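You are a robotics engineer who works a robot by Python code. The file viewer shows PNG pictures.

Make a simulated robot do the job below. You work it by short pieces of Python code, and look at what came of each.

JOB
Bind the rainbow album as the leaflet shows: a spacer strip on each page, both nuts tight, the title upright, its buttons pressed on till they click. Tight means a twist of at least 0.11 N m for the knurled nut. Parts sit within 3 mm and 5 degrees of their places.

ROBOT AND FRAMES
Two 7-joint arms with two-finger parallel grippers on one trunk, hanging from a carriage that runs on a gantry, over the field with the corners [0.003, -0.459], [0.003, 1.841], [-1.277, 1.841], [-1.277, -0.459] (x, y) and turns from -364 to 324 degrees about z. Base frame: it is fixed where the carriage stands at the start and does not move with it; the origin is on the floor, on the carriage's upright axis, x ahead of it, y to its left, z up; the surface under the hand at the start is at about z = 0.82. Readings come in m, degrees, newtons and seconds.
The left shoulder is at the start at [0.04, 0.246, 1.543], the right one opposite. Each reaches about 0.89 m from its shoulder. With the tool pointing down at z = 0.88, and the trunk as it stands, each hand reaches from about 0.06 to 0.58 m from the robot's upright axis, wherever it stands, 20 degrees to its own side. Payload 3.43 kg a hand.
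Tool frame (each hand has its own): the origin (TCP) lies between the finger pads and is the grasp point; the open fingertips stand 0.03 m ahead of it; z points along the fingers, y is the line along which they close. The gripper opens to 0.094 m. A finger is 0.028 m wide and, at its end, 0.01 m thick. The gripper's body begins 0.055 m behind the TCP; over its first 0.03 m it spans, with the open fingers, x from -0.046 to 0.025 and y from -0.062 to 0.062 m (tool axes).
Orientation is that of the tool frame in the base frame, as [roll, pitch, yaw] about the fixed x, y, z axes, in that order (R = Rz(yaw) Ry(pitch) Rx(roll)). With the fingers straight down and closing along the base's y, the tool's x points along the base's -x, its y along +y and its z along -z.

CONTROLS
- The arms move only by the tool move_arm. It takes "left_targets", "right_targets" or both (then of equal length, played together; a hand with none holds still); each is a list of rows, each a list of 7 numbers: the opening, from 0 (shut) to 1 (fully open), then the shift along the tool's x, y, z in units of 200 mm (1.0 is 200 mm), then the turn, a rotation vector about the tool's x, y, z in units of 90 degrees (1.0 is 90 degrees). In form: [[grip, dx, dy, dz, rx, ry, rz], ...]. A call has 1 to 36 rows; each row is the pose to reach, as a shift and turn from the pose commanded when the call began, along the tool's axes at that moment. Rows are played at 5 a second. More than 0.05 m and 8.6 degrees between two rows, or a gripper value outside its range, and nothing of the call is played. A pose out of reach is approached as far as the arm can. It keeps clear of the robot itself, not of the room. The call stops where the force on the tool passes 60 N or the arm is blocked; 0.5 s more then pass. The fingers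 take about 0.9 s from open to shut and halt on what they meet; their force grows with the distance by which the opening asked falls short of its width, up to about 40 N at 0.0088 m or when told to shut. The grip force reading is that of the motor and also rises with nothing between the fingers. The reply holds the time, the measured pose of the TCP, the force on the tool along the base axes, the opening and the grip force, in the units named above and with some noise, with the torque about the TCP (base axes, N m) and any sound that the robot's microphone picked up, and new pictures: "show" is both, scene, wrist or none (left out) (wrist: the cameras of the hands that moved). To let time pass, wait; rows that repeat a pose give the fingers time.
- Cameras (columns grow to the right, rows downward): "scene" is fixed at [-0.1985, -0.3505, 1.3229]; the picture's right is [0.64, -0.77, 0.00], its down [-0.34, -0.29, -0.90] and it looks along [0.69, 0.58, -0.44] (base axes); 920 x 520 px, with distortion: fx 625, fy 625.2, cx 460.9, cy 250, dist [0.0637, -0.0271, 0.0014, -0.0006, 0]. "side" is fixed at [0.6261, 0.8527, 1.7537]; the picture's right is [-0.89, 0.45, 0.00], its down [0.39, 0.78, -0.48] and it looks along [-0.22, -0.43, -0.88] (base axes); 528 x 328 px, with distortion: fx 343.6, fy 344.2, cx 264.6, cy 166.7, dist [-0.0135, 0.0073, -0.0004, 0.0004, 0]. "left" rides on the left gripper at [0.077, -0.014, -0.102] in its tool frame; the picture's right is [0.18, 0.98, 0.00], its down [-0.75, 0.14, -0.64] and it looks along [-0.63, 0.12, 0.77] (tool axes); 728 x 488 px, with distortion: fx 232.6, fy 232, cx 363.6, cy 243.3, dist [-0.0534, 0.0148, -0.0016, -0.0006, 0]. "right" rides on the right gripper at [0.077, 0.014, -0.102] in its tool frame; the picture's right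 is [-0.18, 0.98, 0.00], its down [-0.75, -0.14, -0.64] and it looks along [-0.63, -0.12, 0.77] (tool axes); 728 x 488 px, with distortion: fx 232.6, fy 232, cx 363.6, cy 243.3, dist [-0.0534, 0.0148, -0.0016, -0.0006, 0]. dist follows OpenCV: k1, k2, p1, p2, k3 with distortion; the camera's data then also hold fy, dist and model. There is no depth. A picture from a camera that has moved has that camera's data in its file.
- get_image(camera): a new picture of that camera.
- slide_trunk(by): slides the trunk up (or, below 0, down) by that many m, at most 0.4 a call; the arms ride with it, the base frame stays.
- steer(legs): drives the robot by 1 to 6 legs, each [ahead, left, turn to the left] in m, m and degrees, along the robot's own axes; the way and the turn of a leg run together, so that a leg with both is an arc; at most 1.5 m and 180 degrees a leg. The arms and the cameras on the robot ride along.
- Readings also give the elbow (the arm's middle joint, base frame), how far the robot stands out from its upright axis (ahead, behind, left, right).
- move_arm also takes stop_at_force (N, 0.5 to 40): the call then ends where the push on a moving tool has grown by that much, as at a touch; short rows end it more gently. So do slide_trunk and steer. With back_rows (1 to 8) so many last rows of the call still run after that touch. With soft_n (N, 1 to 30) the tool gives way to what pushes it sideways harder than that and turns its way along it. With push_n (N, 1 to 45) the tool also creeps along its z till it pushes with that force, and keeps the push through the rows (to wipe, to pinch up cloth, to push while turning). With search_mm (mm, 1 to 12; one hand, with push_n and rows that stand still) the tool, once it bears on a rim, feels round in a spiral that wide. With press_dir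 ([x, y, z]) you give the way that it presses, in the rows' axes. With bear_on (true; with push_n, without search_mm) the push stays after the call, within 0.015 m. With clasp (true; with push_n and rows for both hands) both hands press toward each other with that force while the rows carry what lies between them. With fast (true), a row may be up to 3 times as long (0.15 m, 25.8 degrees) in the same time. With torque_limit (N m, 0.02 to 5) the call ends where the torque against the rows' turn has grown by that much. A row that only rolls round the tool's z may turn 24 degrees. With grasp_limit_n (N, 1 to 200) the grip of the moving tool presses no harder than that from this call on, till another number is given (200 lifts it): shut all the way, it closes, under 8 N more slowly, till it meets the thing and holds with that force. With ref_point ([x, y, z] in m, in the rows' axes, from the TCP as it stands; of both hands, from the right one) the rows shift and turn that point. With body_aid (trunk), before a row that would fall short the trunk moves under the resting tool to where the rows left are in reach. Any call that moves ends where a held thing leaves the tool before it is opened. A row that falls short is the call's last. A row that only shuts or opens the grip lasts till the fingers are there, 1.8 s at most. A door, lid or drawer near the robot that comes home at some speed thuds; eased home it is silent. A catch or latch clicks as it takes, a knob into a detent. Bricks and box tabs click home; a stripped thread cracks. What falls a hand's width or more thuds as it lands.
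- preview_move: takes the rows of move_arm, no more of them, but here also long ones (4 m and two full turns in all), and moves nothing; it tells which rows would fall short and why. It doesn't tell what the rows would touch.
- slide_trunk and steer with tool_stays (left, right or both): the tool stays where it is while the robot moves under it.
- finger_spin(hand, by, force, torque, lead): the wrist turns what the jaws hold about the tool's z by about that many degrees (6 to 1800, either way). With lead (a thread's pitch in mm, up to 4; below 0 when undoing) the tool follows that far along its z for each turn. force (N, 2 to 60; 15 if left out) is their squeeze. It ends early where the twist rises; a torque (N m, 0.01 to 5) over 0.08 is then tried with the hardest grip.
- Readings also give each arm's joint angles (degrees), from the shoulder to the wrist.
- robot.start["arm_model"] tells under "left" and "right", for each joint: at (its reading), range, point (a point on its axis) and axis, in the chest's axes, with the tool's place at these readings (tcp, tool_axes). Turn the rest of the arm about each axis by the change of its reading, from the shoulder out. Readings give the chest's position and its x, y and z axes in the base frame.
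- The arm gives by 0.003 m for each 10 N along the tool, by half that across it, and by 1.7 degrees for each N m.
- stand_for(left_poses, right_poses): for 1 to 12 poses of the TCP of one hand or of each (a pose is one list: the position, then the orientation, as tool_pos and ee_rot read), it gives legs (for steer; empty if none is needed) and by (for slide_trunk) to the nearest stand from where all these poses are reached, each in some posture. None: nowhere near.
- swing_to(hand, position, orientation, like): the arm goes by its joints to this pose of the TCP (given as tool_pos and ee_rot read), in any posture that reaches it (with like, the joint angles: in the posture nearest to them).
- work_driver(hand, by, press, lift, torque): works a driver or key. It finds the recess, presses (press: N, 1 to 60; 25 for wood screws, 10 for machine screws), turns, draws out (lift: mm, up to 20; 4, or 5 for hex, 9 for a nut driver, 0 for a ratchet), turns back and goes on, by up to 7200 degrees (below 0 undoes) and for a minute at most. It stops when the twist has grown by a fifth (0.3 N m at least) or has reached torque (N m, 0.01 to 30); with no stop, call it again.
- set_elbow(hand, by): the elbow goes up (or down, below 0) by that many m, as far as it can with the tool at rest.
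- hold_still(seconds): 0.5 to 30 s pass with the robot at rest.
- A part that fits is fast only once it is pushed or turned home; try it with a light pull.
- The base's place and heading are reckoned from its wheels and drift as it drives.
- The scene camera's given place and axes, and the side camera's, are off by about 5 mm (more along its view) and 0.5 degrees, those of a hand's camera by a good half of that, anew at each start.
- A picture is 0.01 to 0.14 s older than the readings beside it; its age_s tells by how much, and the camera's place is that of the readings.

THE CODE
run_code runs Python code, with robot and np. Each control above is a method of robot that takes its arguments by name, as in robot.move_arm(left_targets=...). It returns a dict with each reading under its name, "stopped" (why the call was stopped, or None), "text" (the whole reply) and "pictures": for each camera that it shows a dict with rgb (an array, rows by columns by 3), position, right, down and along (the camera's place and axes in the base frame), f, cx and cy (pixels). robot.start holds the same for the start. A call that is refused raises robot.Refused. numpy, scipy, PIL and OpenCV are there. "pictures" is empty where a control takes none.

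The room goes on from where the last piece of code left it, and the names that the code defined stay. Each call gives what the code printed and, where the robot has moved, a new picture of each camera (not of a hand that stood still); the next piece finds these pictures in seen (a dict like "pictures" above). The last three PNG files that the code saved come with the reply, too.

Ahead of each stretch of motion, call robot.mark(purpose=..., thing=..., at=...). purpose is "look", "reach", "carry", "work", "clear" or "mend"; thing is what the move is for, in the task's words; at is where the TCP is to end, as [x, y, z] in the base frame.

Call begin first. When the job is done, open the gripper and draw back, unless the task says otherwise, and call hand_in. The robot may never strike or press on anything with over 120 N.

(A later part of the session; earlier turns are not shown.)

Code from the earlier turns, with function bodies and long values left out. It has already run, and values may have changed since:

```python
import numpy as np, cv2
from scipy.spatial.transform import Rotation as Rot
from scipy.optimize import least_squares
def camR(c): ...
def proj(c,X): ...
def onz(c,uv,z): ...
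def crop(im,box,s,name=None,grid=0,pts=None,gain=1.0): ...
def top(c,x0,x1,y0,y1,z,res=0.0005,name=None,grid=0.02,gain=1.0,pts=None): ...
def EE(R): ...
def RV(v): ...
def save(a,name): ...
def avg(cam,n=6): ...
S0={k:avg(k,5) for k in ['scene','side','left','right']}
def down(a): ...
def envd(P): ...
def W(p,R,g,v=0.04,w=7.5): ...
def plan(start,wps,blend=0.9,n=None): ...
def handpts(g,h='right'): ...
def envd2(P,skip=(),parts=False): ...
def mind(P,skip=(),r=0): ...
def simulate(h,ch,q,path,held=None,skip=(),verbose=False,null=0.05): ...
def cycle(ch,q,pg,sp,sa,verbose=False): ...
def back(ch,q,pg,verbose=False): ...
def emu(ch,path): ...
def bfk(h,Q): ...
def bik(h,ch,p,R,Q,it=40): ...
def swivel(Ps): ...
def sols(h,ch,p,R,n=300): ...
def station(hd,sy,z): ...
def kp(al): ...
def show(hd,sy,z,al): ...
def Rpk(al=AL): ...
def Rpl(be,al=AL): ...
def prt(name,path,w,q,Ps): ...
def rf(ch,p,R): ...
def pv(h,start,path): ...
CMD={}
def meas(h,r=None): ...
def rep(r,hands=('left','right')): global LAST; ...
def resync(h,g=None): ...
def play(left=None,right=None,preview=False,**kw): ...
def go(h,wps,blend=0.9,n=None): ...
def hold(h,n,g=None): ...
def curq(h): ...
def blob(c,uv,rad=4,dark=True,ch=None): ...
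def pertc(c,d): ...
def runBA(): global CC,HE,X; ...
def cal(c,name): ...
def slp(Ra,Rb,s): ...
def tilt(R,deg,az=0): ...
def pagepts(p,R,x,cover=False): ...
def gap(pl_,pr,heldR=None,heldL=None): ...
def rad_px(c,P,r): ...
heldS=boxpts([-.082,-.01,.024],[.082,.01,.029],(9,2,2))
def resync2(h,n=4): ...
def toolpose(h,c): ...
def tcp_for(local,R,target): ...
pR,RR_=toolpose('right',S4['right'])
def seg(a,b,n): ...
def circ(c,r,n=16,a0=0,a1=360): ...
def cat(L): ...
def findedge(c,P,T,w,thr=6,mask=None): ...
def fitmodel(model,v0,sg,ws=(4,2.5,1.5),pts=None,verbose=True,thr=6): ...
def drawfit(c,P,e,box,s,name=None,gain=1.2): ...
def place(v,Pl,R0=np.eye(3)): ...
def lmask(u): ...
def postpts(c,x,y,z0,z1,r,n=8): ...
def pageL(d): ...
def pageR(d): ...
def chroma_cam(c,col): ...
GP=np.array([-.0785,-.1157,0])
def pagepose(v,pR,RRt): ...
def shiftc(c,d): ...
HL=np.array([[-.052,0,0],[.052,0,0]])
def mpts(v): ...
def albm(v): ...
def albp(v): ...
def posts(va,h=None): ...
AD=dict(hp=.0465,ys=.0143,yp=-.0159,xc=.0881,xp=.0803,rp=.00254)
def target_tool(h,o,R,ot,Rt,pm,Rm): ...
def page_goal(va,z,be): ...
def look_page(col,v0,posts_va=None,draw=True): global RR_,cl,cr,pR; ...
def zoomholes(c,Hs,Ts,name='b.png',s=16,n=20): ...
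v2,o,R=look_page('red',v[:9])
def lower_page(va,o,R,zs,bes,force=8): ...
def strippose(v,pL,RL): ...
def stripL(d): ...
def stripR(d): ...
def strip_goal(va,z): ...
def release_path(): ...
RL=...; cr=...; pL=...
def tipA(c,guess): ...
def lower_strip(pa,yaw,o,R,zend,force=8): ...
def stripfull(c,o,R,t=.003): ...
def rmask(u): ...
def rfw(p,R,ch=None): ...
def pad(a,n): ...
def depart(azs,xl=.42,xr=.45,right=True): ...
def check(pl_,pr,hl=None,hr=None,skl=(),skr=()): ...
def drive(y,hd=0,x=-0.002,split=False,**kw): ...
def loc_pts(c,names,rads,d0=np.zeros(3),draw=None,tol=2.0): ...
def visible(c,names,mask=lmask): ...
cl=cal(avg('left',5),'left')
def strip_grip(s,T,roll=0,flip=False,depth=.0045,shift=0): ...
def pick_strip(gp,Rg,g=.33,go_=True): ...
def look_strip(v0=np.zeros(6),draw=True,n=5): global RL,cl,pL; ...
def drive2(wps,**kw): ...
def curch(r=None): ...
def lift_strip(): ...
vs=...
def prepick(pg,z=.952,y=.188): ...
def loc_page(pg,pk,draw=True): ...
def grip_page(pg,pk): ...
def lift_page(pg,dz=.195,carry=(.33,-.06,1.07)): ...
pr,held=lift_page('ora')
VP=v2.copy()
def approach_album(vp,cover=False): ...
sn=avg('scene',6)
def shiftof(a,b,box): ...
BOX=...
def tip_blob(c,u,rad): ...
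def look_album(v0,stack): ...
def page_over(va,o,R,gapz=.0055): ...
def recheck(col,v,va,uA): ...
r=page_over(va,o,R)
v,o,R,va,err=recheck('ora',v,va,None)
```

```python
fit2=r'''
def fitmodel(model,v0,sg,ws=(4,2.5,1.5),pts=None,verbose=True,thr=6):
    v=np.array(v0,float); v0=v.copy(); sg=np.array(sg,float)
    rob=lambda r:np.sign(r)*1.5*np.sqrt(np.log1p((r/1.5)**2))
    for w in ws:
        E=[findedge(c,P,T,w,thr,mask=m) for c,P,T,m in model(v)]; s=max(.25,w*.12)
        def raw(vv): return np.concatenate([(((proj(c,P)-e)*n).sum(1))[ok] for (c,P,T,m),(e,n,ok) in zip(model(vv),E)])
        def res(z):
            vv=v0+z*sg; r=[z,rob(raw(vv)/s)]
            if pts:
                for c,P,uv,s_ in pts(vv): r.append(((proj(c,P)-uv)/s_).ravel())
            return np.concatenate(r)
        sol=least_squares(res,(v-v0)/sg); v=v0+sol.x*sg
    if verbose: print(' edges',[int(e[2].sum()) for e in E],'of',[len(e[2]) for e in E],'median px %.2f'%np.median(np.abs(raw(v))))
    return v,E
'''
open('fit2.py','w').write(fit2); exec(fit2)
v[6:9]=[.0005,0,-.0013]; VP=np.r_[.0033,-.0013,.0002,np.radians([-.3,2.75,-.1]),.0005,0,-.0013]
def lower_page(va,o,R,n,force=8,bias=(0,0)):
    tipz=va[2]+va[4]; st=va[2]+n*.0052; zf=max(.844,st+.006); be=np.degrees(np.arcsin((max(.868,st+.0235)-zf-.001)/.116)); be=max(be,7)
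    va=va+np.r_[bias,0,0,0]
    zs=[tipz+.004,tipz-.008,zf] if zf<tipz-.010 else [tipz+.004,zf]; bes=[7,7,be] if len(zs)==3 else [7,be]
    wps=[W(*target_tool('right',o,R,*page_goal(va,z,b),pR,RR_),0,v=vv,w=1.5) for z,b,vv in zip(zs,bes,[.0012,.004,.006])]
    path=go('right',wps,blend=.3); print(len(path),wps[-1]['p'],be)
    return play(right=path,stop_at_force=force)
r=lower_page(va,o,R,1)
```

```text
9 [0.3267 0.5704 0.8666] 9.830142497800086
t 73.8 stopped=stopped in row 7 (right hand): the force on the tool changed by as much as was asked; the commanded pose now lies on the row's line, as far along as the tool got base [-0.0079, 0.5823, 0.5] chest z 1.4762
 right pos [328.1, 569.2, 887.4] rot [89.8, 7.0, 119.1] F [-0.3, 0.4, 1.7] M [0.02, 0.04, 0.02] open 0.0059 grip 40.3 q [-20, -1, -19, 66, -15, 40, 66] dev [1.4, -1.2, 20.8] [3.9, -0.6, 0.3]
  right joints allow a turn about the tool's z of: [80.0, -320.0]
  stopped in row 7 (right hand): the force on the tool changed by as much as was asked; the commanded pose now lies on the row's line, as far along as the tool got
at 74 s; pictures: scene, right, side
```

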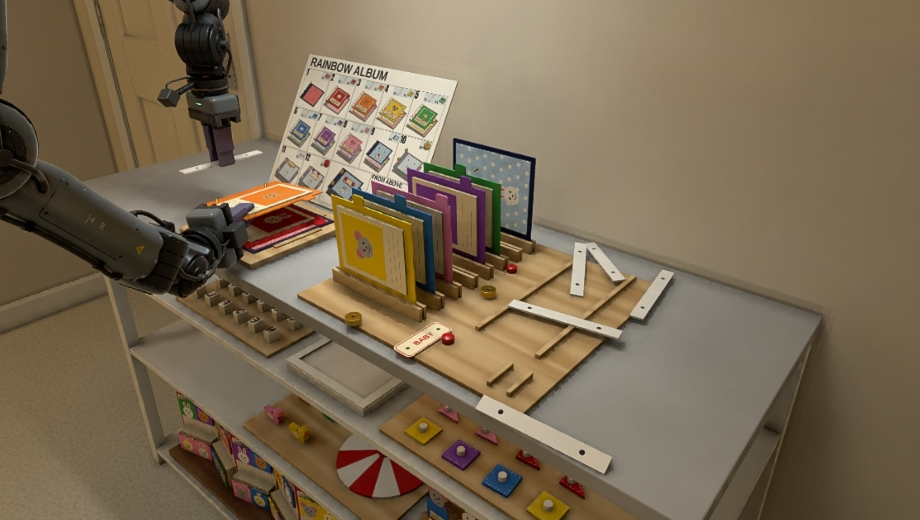

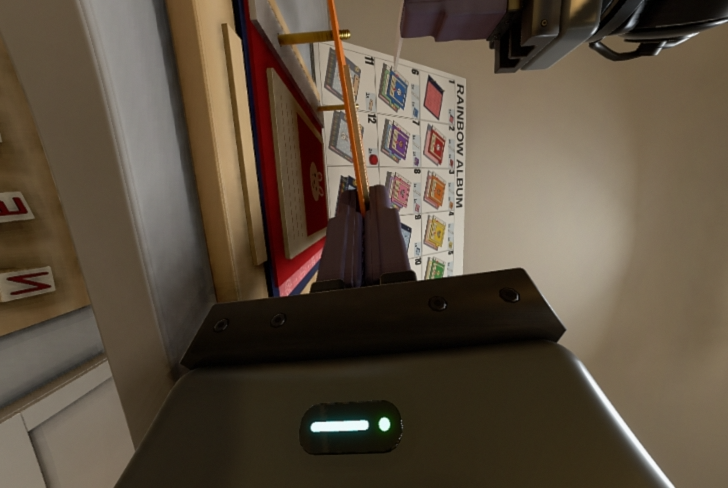

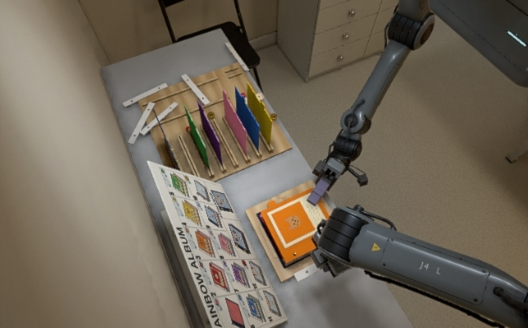

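```python
resync('right')
v,o,R,va,err=recheck('ora',v,va,None)
Hs=HL@R.T+o
zoomholes(cl,Hs,posts(va,Hs[0,2]-va[2]),s=20,n=16)
crop(cr['rgb'],(300,15,375,125),10,'c.png',gain=1.5)
```

```text
edges [142, 33] of [144, 34] median px 0.12
 grip [ 2.4 -0.9  0.4] [0.39 2.86 0.48] [ 0.5  0.1 -0.8] holes [[355.89, 683.6, 876.09], [459.88, 683.37, 877.46]] rpy [-5.63 -0.75 -0.13]
 holes - posts [[0.94, 0.67, -6.5], [0.94, 1.02, -5.14]]
at 74 s; pictures: a.png, b.png, c.png
```

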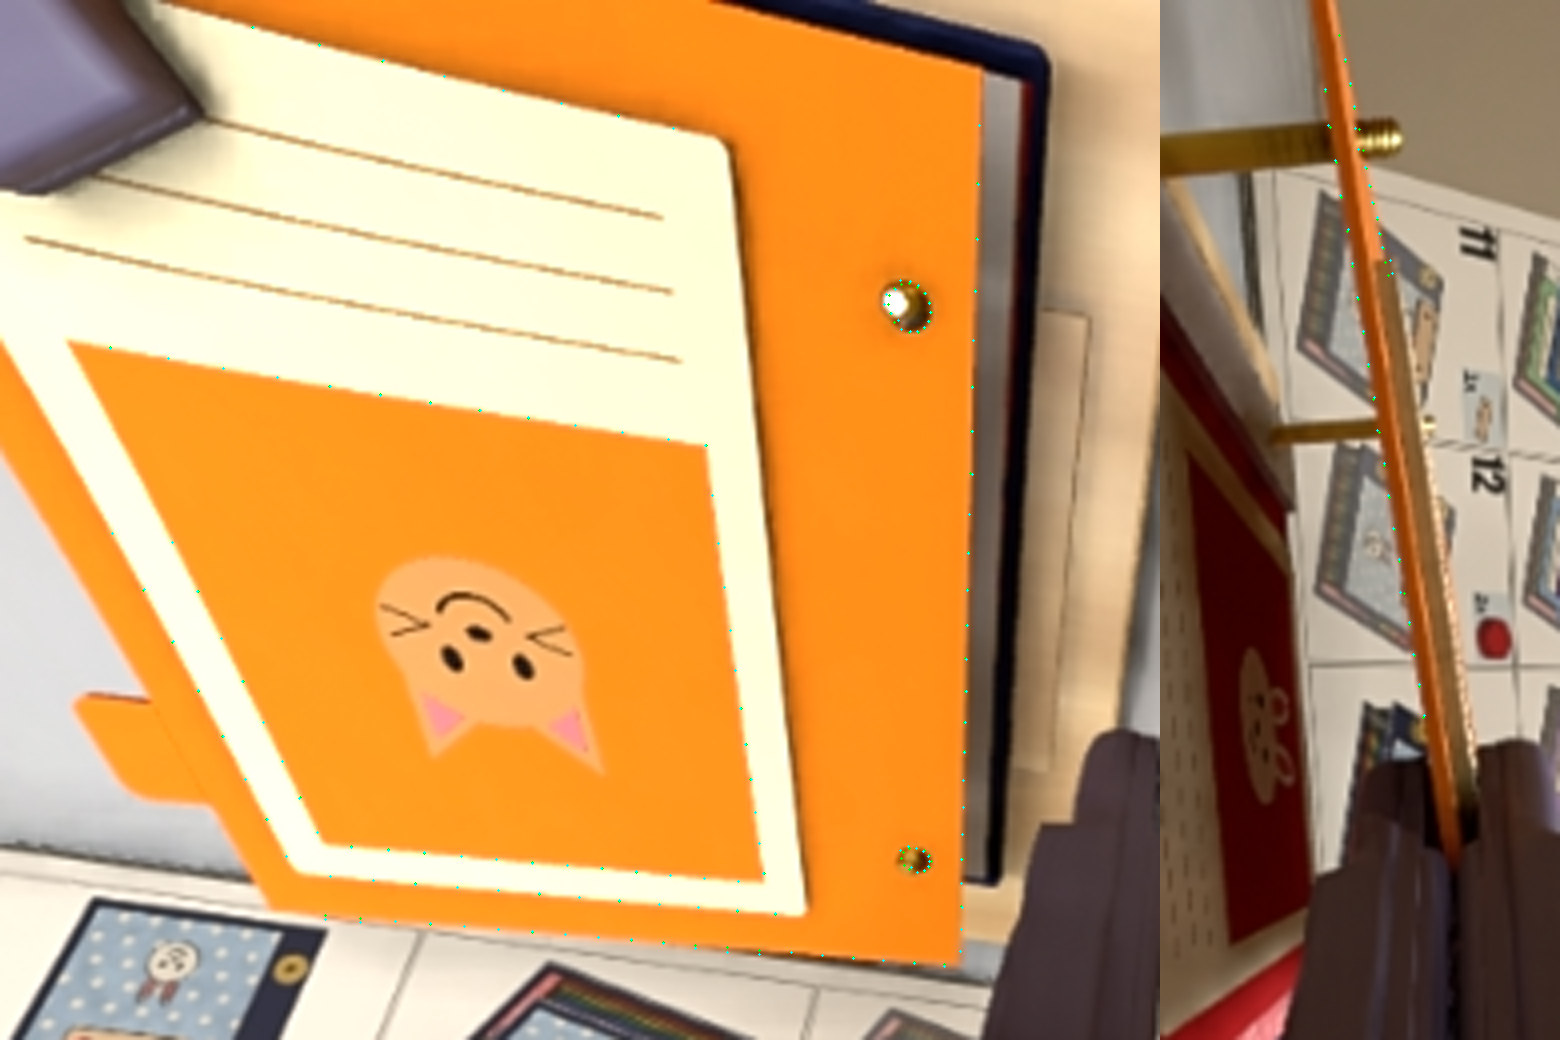

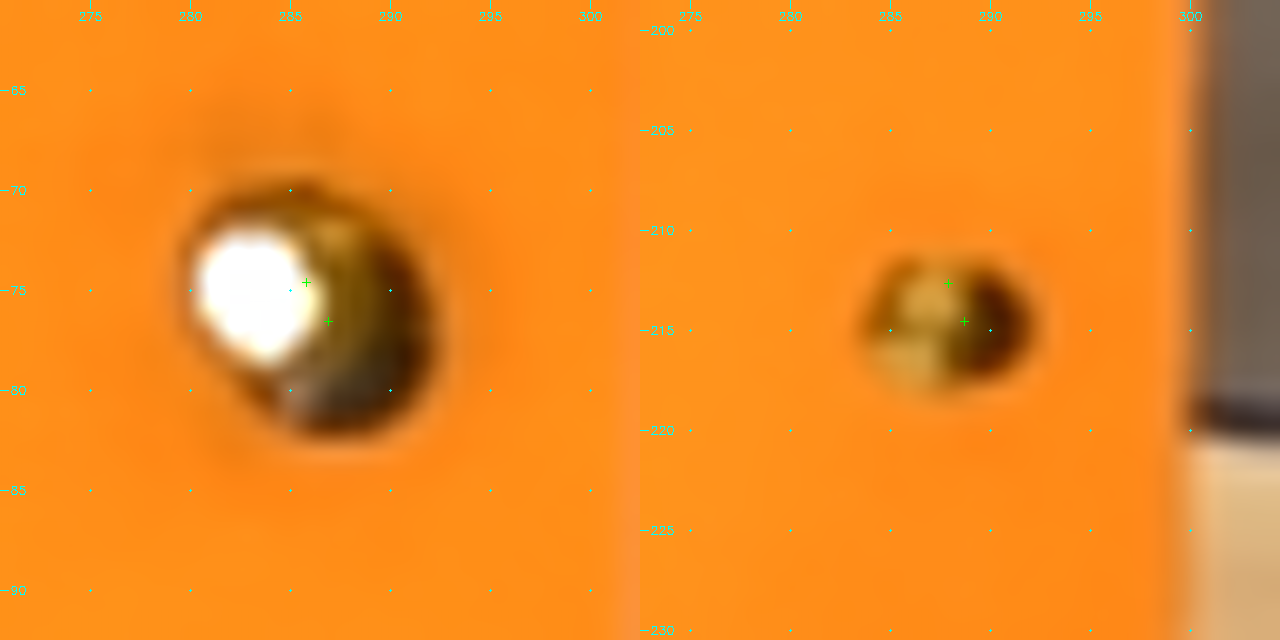

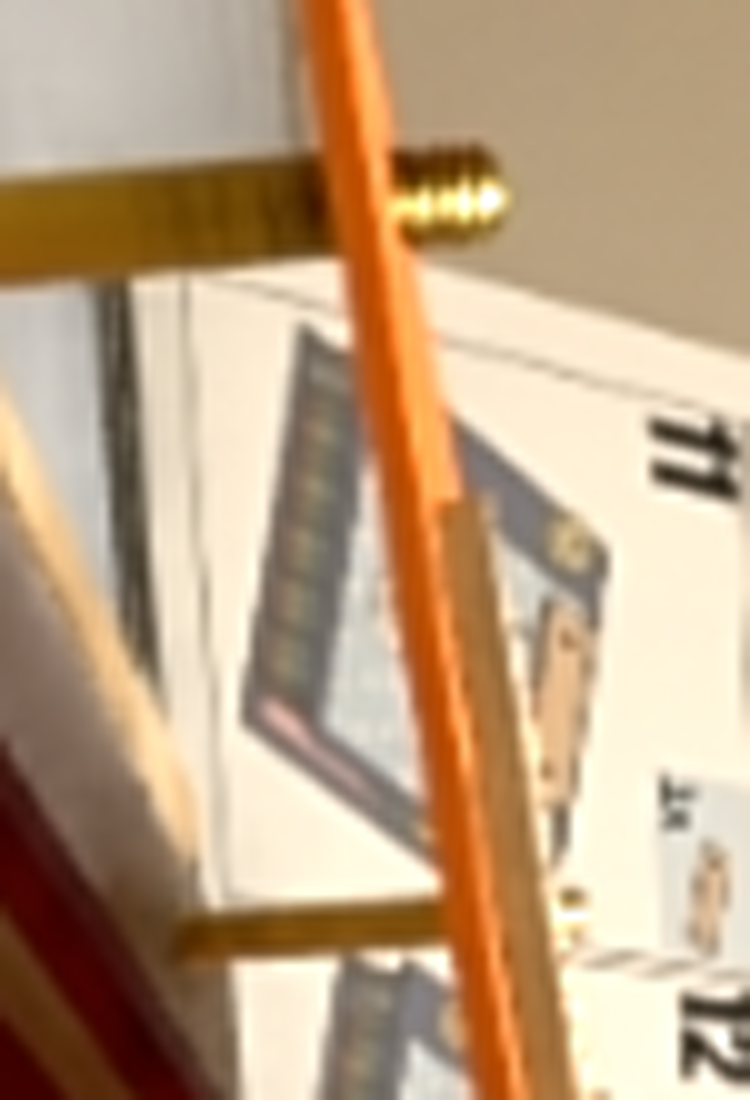

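```python
def continue_page(va,o,R,n,force=8):
    st=va[2]+n*.0052; zf=max(.844,st+.006); be=max(np.degrees(np.arcsin((max(.868,st+.0235)-zf-.001)/.116)),7); b0=-EE(R)[0]
    wps=[W(*target_tool('right',o,R,*page_goal(va,z,b),pR,RR_),0,v=vv,w=ww) for z,b,vv,ww in [(o[2]-.0005,b0,.001,.6),(max(o[2]-.008,zf+.0005),7,.003,1.),(zf,be,.006,1.5)]]
    path=go('right',wps,blend=.3); print(len(path),wps[-1]['p'],be)
    return play(right=path,stop_at_force=force)
robot.mark(purpose='carry',thing='orange page down the posts',at=[.326,.570,.867])
r=continue_page(va,o,R,1)
```

```text
7 [0.3269 0.5698 0.8672] 9.776684500222865
t 75.8 stopped=stopped in row 7 (right hand): the force on the tool changed by as much as was asked; the commanded pose now lies on the row's line, as far along as the tool got base [-0.0079, 0.5823, 0.5] chest z 1.4762
 right pos [326.6, 571.1, 875.3] rot [92.4, 9.8, 119.4] F [-0.6, 0.7, -0.3] M [-0.01, 0.02, -0.05] open 0.0059 grip 39.9 q [-20, -1, -19, 65, -13, 39, 64] dev [-0.3, 1.3, 8.1] [0.4, 0.1, 0.1]
  right joints allow a turn about the tool's z of: [80.0, -310.0]
  stopped in row 7 (right hand): the force on the tool changed by as much as was asked; the commanded pose now lies on the row's line, as far along as the tool got
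at 76 s; pictures: scene, right, side
```

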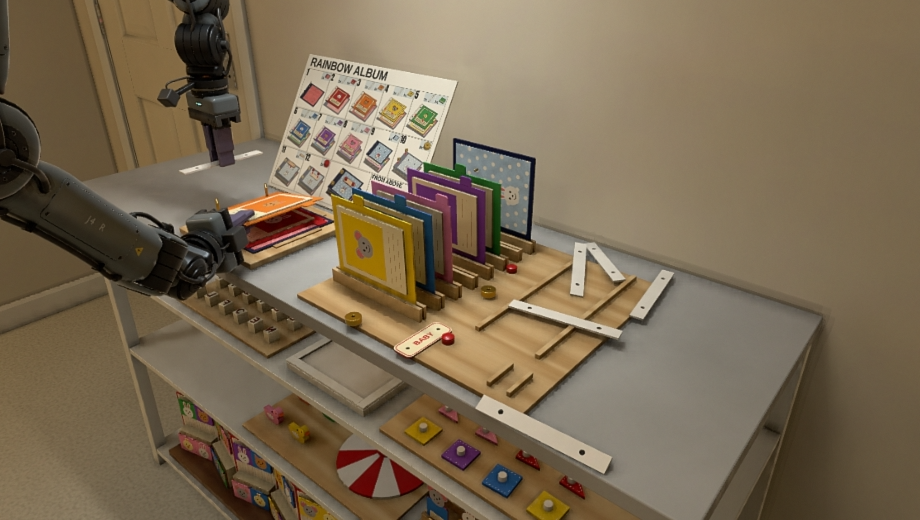

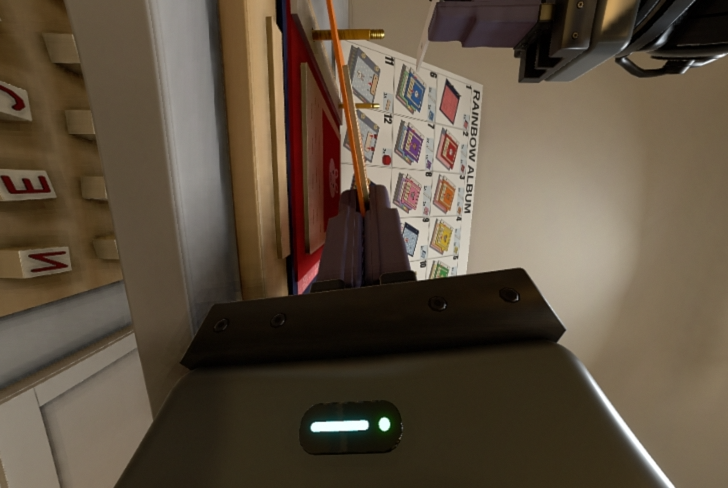

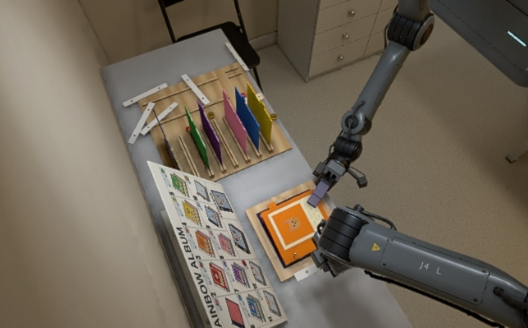

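```python
resync('right')
v,o,R,va,err=recheck('ora',v,va,None)
p,Rm=meas('right')
print(np.round((np.array([[-.025,-.047,-.057],[-.025,-.047,-.08],[.025,-.047,-.057],[-.046,-.025,-.057],[-.014,-.018,-.05],[-.014,-.013,.03],[.014,-.013,.03]])@Rm.T+p)*1000,1))
sn=avg('scene',4); crop(sn['rgb'],(150,180,340,300),7,'c.png',gain=1.5)
```

```text
edges [142, 29] of [144, 34] median px 0.09
 grip [ 1.9 -0.3 -0.7] [-0.05  2.99  0.18] [-0.7  0.8 -1.9] holes [[354.87, 682.94, 855.49], [458.86, 682.43, 855.45]] rpy [-9.67  0.02 -0.28]
 holes - posts [[-0.08, -0.0, -27.11], [-0.08, 0.08, -27.16]]
[[291.1 514.1 835.6]
 [271.  503.  836.6]
 [266.9 557.  827.1]
 [300.2 499.8 860.9]
 [290.5 531.8 862. ]
 [360.2 571.4 863.6]
 [346.7 595.5 858.9]]
at 76 s; pictures: a.png, b.png, c.png
```

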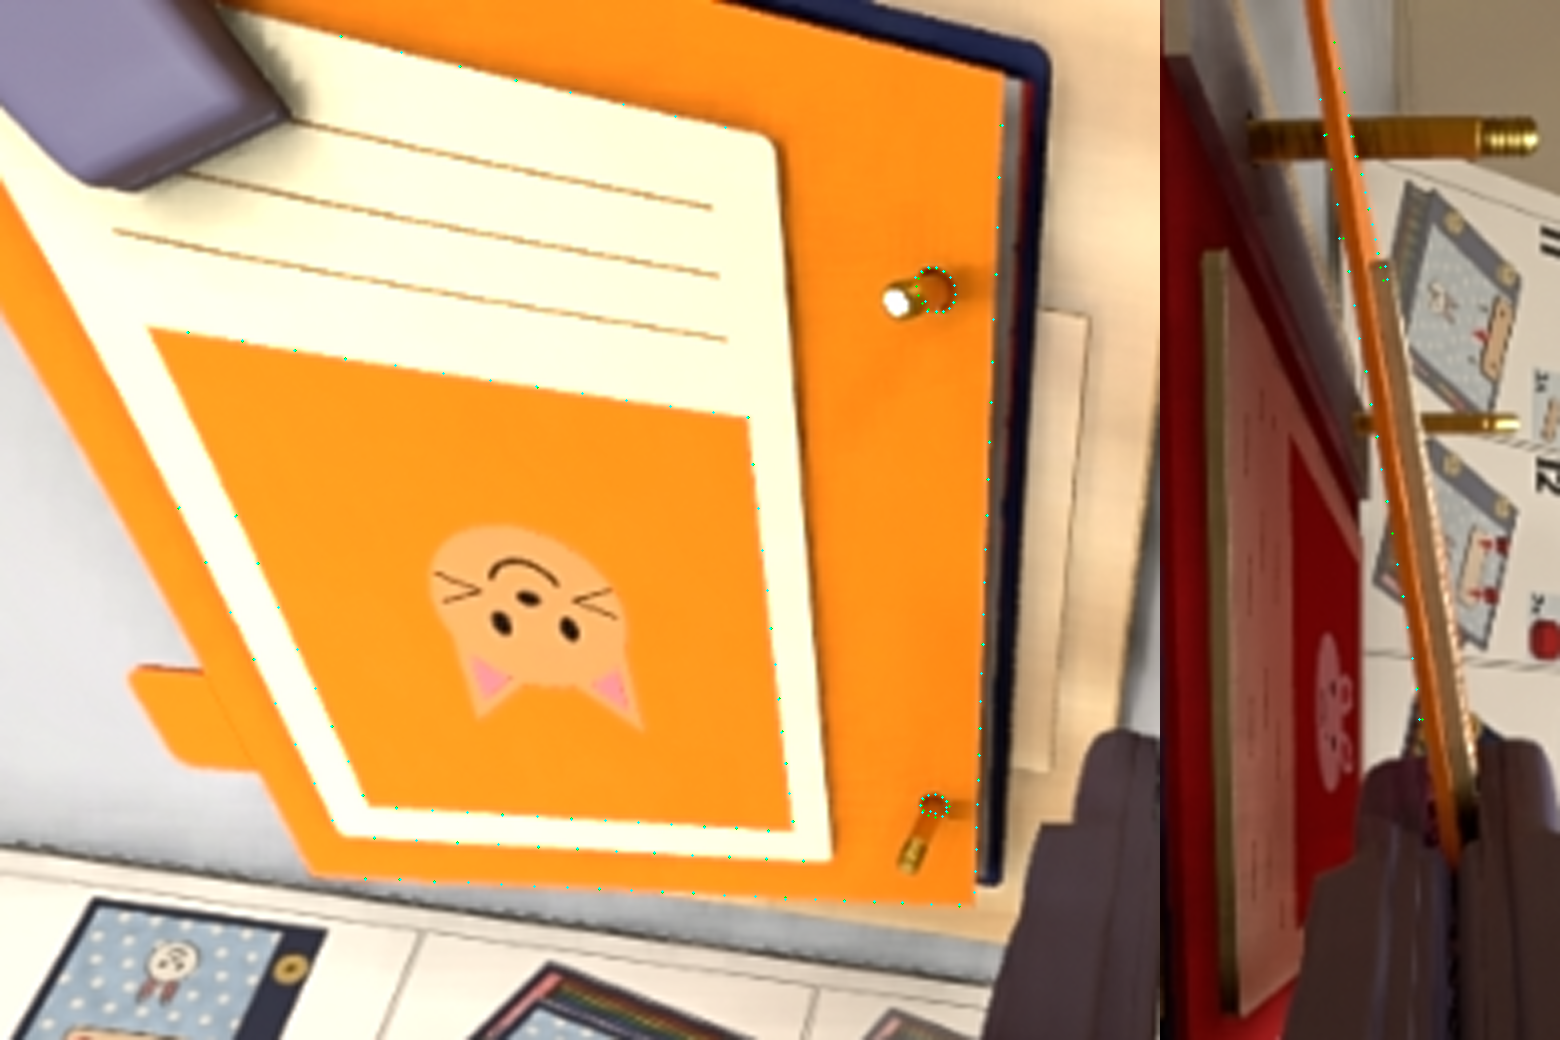

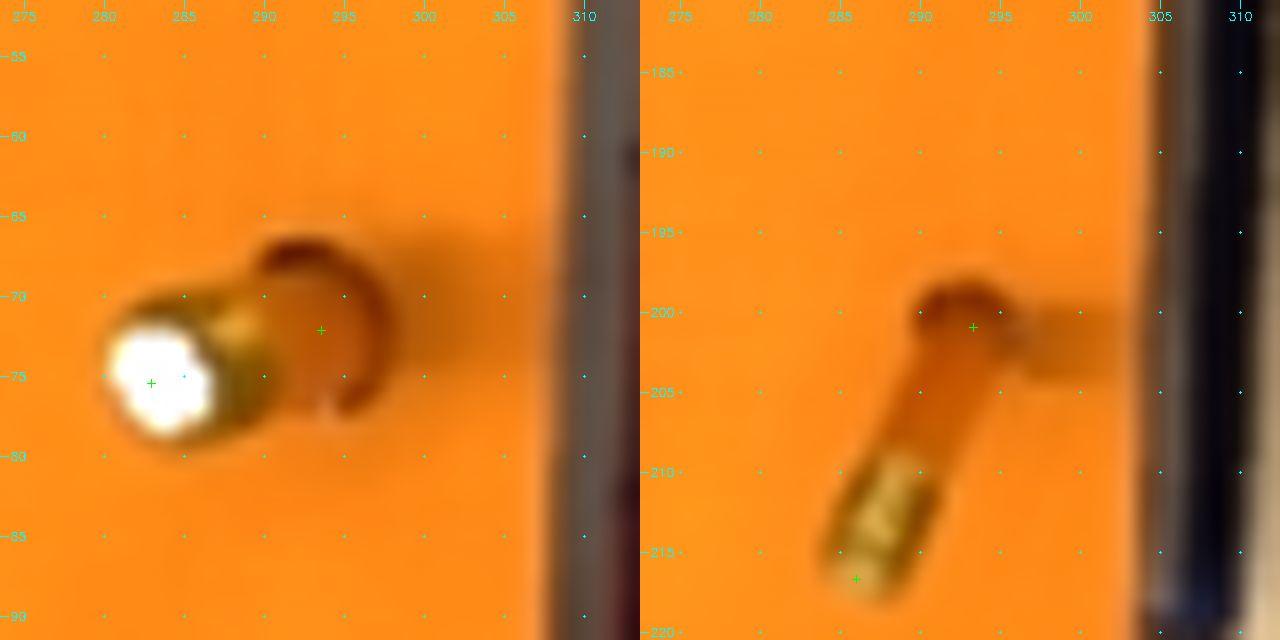

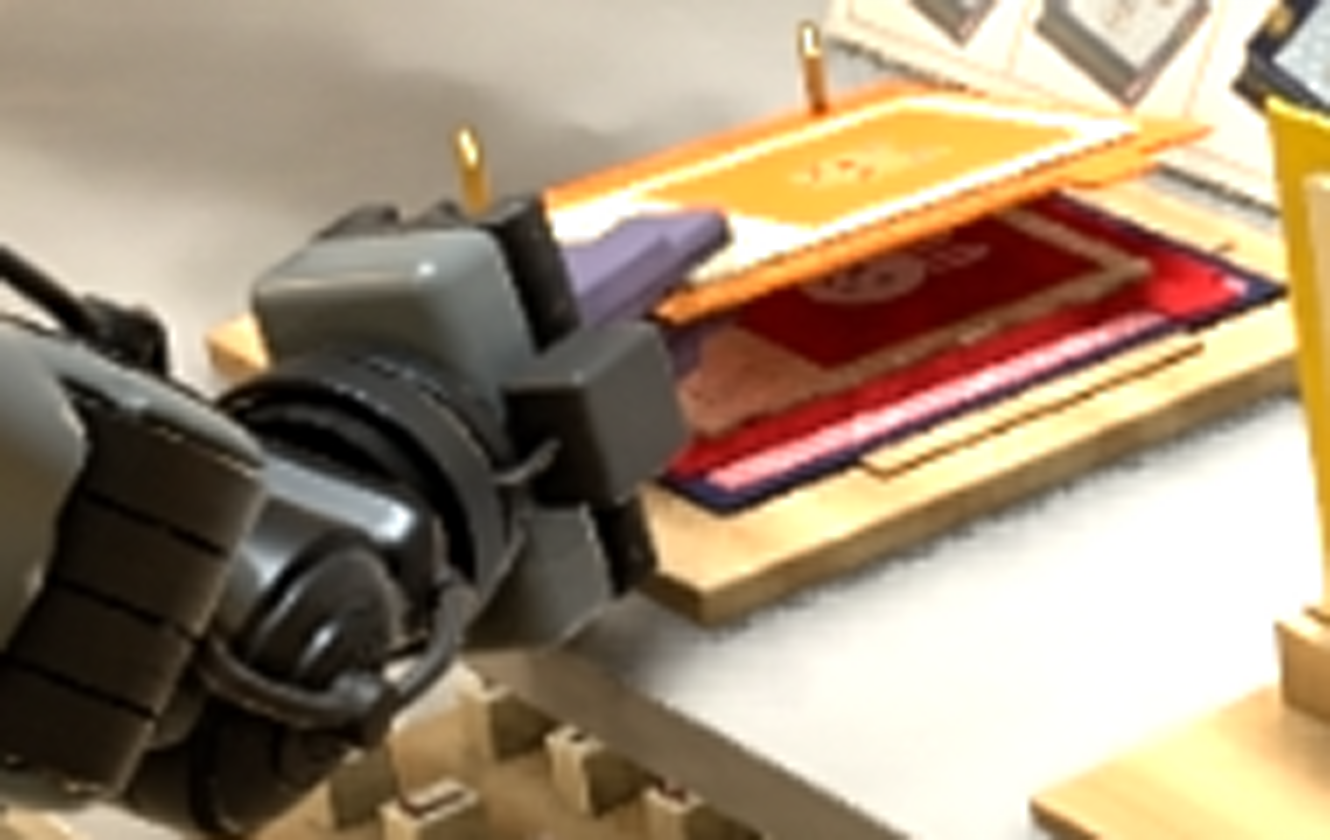

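```python
def release_and_strip(va,vs,what):
    global cl,cr,pL,RL
    c=avg('left',3); pL,RL=toolpose('left',c); o,R=strippose(vs,pL,RL); tipz=va[2]+va[4]
    pr=release_path()
    p1,R1=target_tool('left',o,R,*strip_goal(va,tipz+.0065),pL,RL)
    pl_=hold('left',len(pr)-4)+go('left',[W(p1+[0,.002,.016],R1,0,v=.02),W(p1,R1,0,v=.007)],blend=.5)
    t=play(left=pl_,right=pr,preview=True); print(min(gap(pl_,pr,None,heldS)),t)
    if 'every' not in t: return
    robot.mark(purpose='carry',thing='spacer strip onto the posts, as the right hand lets go of the '+what,at=(p1+[0,0,-.04]).tolist())
    return play(left=pl_,right=pr)
def see_strip(va,vs):
    global cl,cr,pL,RL
    S={k:avg(k,5) for k in ['left','right']}; cl=cal(S['left'],'left'); cr=cal(S['right'],'right'); pL,RL=toolpose('left',S['left'])
    o,R=strippose(vs,pL,RL); Hs=HL@R.T+o; tipz=va[2]+va[4]
    # the tip's bright face, looked for inside the near hole only
    uh=proj(cl,Hs[0])[0]; rh=rad_px(cl,Hs[0],.00325); s=8; n=12; x0,y0=int(round(uh[0]))-n,int(round(uh[1]))-n
    w=cv2.resize(cl['rgb'][y0:y0+2*n+1,x0:x0+2*n+1].astype(np.float32),None,fx=s,fy=s,interpolation=cv2.INTER_CUBIC); yy,xx=np.mgrid[:w.shape[0],:w.shape[1]]; U=x0+(xx+.5)/s-.5; V=y0+(yy+.5)/s-.5
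    g=w[...,1]; inside=np.hypot(U-uh[0],V-uh[1])<rh-.3; k=int(3.3*s); kk=(np.hypot(*np.mgrid[-k:k+1,-k:k+1])<=k).astype(np.float32)
    sc=cv2.filter2D((g>.8*g[np.hypot(U-uh[0],V-uh[1])<rh-2].max()).astype(np.float32)*inside,-1,kk); i=sc>=sc.max()*.97; b=np.array([U[i].mean(),V[i].mean()])
    pa=onz(cl,b,tipz)[0]; print(' tip',np.round(b,1),'post A',np.round(pa*1000,2),'expected',np.round(posts(va)[0]*1000,2),'holes',np.round(Hs*1000,2).tolist(),'yaw %.2f vs %.2f'%(EE(R)[2],np.degrees(va[3])))
    a=crop(cl['rgb'],(x0-4,y0-4,x0+29,y0+29),20,pts=[b,uh],grid=5); b_=crop(cr['rgb'],(300,30,432,162),5,gain=1.4)
    save(np.hstack([a,b_]),'b.png'); return pa,o,R
r=release_and_strip(va,vs,'orange page')
pa,o,R=see_strip(va,vs)
```

```text
85 every row is in reach
t 78.8 stopped=None base [-0.0079, 0.5823, 0.5] chest z 1.4763
 left pos [404.4, 683.9, 913.4] rot [-179.6, -0.3, 179.9] F [0.5, 0.0, 0.0] M [-0.02, 0.0, 0.02] open 0.0189 grip 19.7 q [59, 21, -100, 81, -63, -24, 145] dev [0.7, 1.4, 0.3] [-0.2, 0.0, -0.1]
 right pos [269.6, 560.3, 873.0] rot [92.4, 9.9, 119.3] F [1.1, -0.3, 0.9] M [-0.04, -0.02, 0.01] open 0.0149 grip 0.1 q [-26, 0, -20, 68, -14, 42, 62] dev [-2.0, -2.8, -0.3] [-0.1, -0.0, -0.1]
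  left joints allow a turn about the tool's z of: [340.0, -210.0]
  right joints allow a turn about the tool's z of: [90.0, -310.0]
 tip [381.5 116.2] post A [354.1  682.77 882.6 ] expected [354.95 682.94 882.6 ] holes [[354.77, 682.81, 890.47], [458.77, 681.98, 890.03]] yaw -0.46 vs -0.33
at 79 s; pictures: scene, right, left, side, b.png
```

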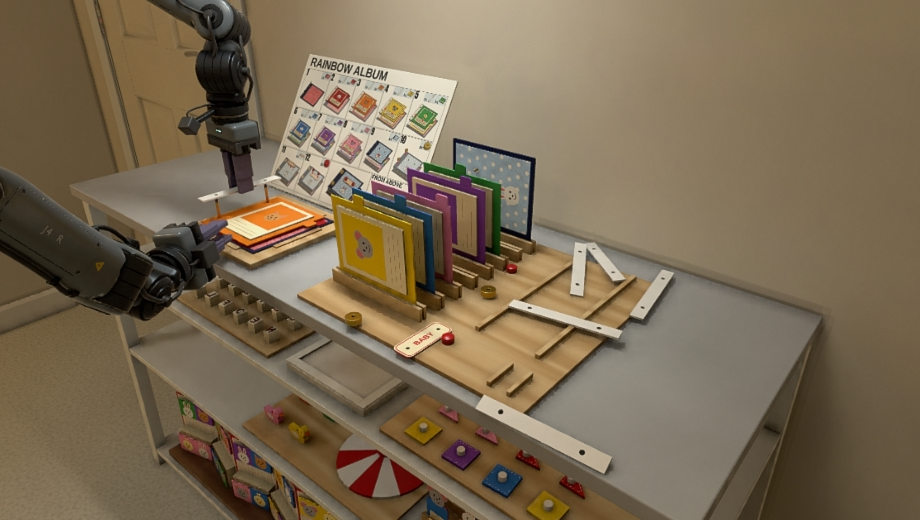

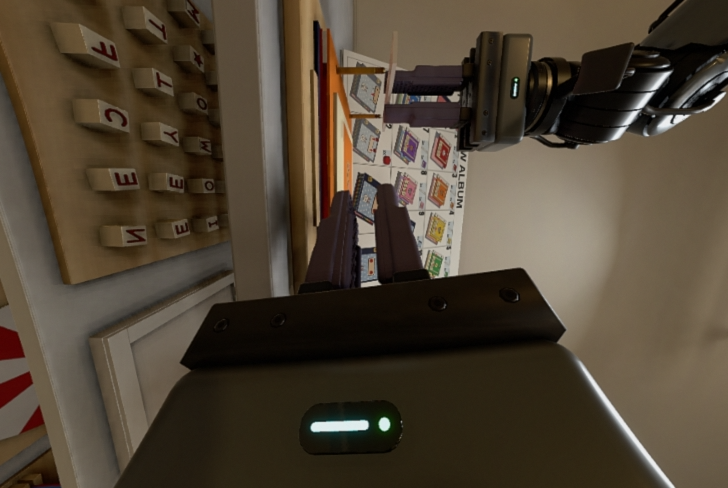

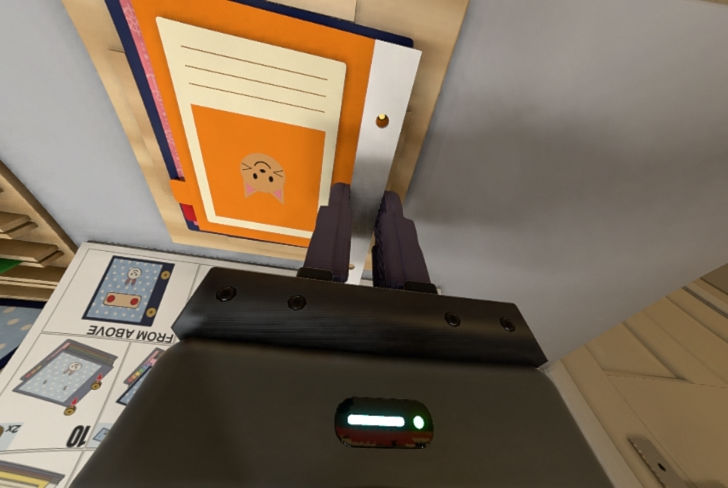

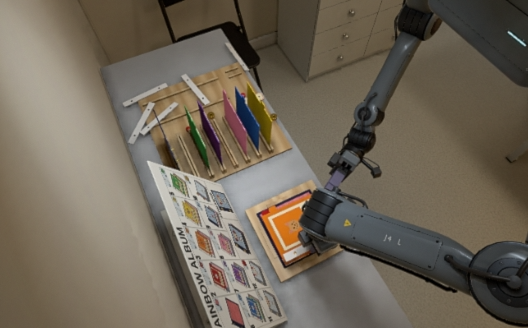

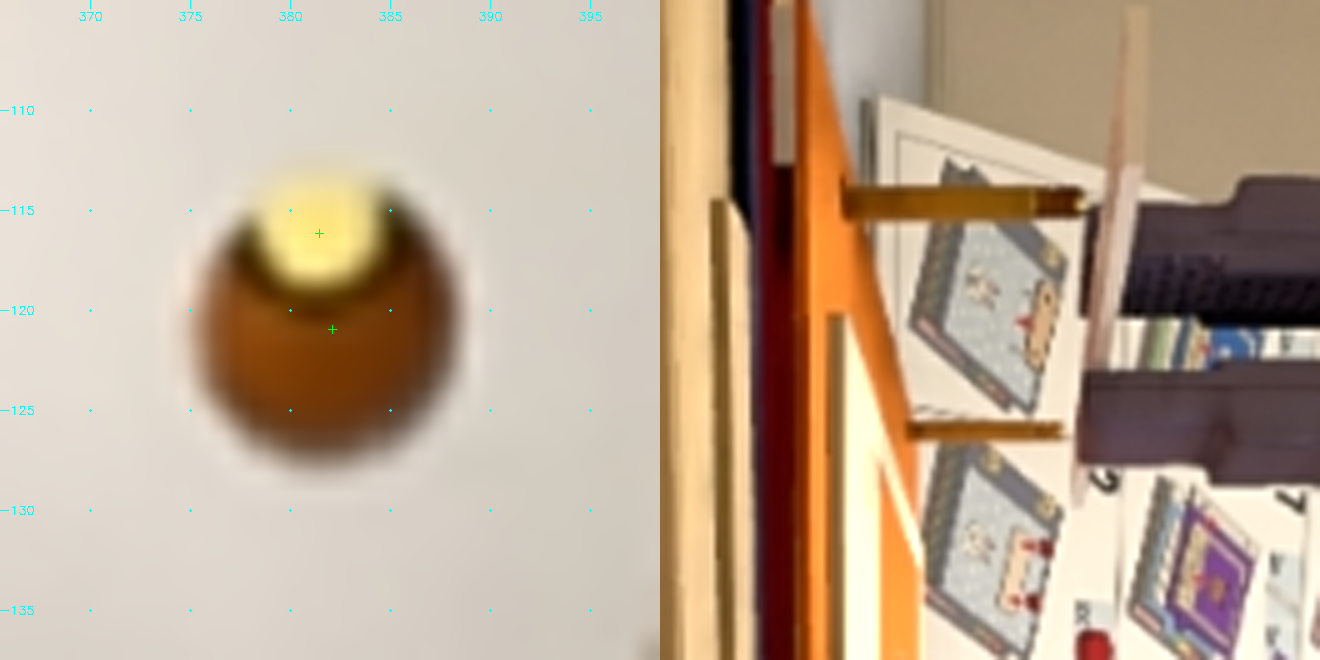

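```python
pa=onz(cl,(381.4,115.7),va[2]+va[4])[0]
def lower_strip(pa,va,vs,o,R,n,force=8):
    tipz=va[2]+va[4]; Rt=RV([0,0,np.degrees(va[3])]); ot=pa+Rt@[.052,0,0]
    zend=va[2]+n*.0052+.002+.0018+(.0045-vs[2])
    zs=[tipz+.0045,tipz-.008,zend] if zend<tipz-.010 else [tipz+.0045,zend]
    wps=[W(*target_tool('left',o,R,np.r_[ot[:2],z],Rt,pL,RL),0,v=vv,w=1.5) for z,vv in zip(zs,[.002,.004,.006])]
    return play(left=go('left',wps,blend=.3),stop_at_force=force)
r=lower_strip(pa,va,vs,o,R,1)
```

```text
t 81.3 stopped=None base [-0.0079, 0.5823, 0.5] chest z 1.4759
 left pos [402.8, 683.7, 875.3] rot [-179.9, 0.1, 180.0] F [-0.6, 0.3, -0.5] M [-0.02, -0.02, 0.0] open 0.0189 grip 19.3 q [57, 18, -103, 74, -58, -24, 141] dev [0.1, 1.2, 1.7] [0.0, -0.1, -0.1]
  left joints allow a turn about the tool's z of: [340.0, -190.0]
at 81 s; pictures: scene, left, side
```

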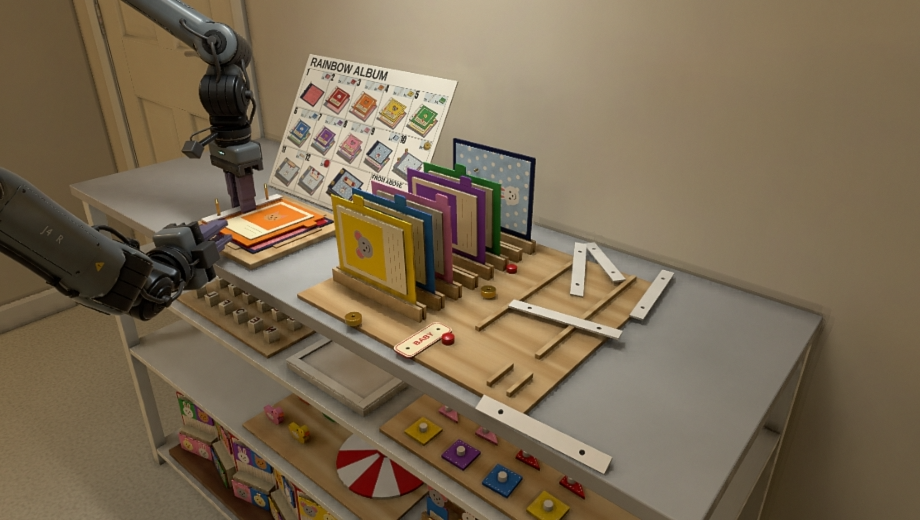

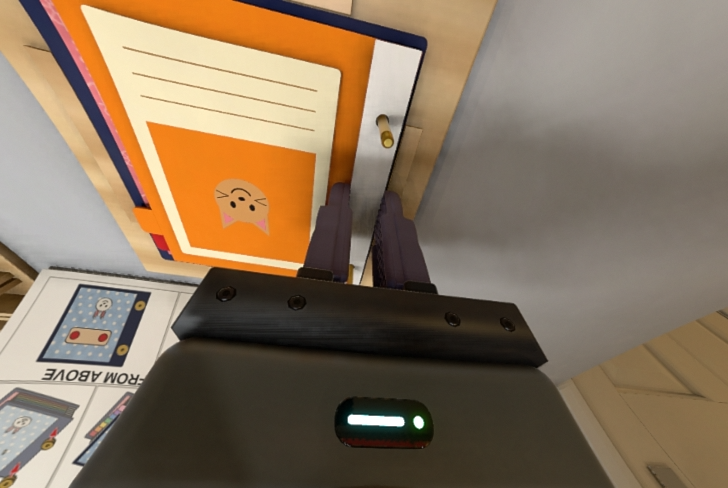

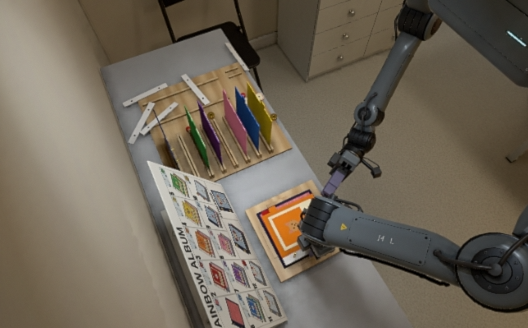

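```python
def depart(Rl,xl=.42,xr=.45,yl=.17,zl=1.05):
    p,R=CMD['left']['p'],CMD['left']['R']
    pe,Re=rfw([xl,yl,zl],Rl)
    pl_=[(p,R,.29)]+plan(W(p,R,.29),[W(p+[0,0,.05],R,.31,v=.025),W(pe,Re,.34)])
    p,R=CMD['right']['p'],CMD['right']['R']
    pe,Re=rfw([xr,-.22,1.075],RV([0,0,-25])@Rpk())
    pr=go('right',[W([.275,p[1]-.06,1.0],slp(R,Re,.35),.22),W([.8*.36+.2*xr,p[1]-.15,1.09],slp(R,Re,.75),.25),W(pe,Re,.25)])
    return pl_,pr
pl_,pr=depart(tilt(down(91.3),18),xl=.31,xr=.36,zl=1.045)
ok=check(pl_,pr,skl=('album','board'))
# preview the pick itself, as seen from the strip's stand
gp,Rg=strip_grip('s1',lambda P:np.array(P)+[-.002,0,0],roll=-25,depth=.0032); print(gp,Rg[:,2])
sh=np.array([0,curch()[0][1]+.25,0])
print(play(left=pl_+[(gp-Rg[:,2]*.06+sh,Rg,.3),(gp+sh,Rg,.3),(gp+sh+[0,0,.05],Rg,.3),(*rfw([.405,.17,1.05],tilt(down(180),6)),0)],right=pr,preview=True))
if ok:
    robot.mark(purpose='clear',thing='spacer strip',at=pl_[-1][0].tolist())
    r=play(left=pl_,right=pr)
    top(cal(avg('left',3),'left'),.29,.51,.50,.72,.845,0.0003,'a.png')
```

```text
left     18 err 0@0 lim 13@17 arm 164leaf@0 body 108table@0 fin 24table@0 [79, 38, -119, 131, -67, -48, 91] [0.31 1.02 1.41]
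right    16 err 0@0 lim 26@0 arm 112yel@8 body 36table@0 fin 29album@0 [-17, 65, -18, 117, -30, 10, 35] [0.03 0.03 1.32]
gap 88 every row is in reach
[ 0.2671 -0.0778  0.8501] [ 0.4224  0.0142 -0.9063]
every row is in reach
t 85.4 stopped=None base [-0.0079, 0.5823, 0.5] chest z 1.4756
 left pos [304.7, 756.7, 1045.4] rot [161.7, 0.7, 92.0] F [0.6, 0.0, 1.0] M [-0.03, 0.0, 0.02] open 0.0313 grip 0.0 q [78, 38, -119, 131, -67, -48, 90] dev [0.9, 1.1, 0.4] [-0.3, -0.3, 0.2]
 right pos [354.6, 365.5, 1075.6] rot [-179.7, 60.1, -114.0] F [-0.4, -0.1, 0.3] M [0.01, 0.0, -0.05] open 0.0239 grip 0.1 q [-20, 61, -12, 117, -35, 9, 33] dev [-3.2, -0.6, 0.6] [0.0, -0.2, 0.1]
  left joints allow a turn about the tool's z of: [270.0, -90.0]
  right joints allow a turn about the tool's z of: [150.0, -210.0]
at 85 s; pictures: scene, right, left, side, a.png
```

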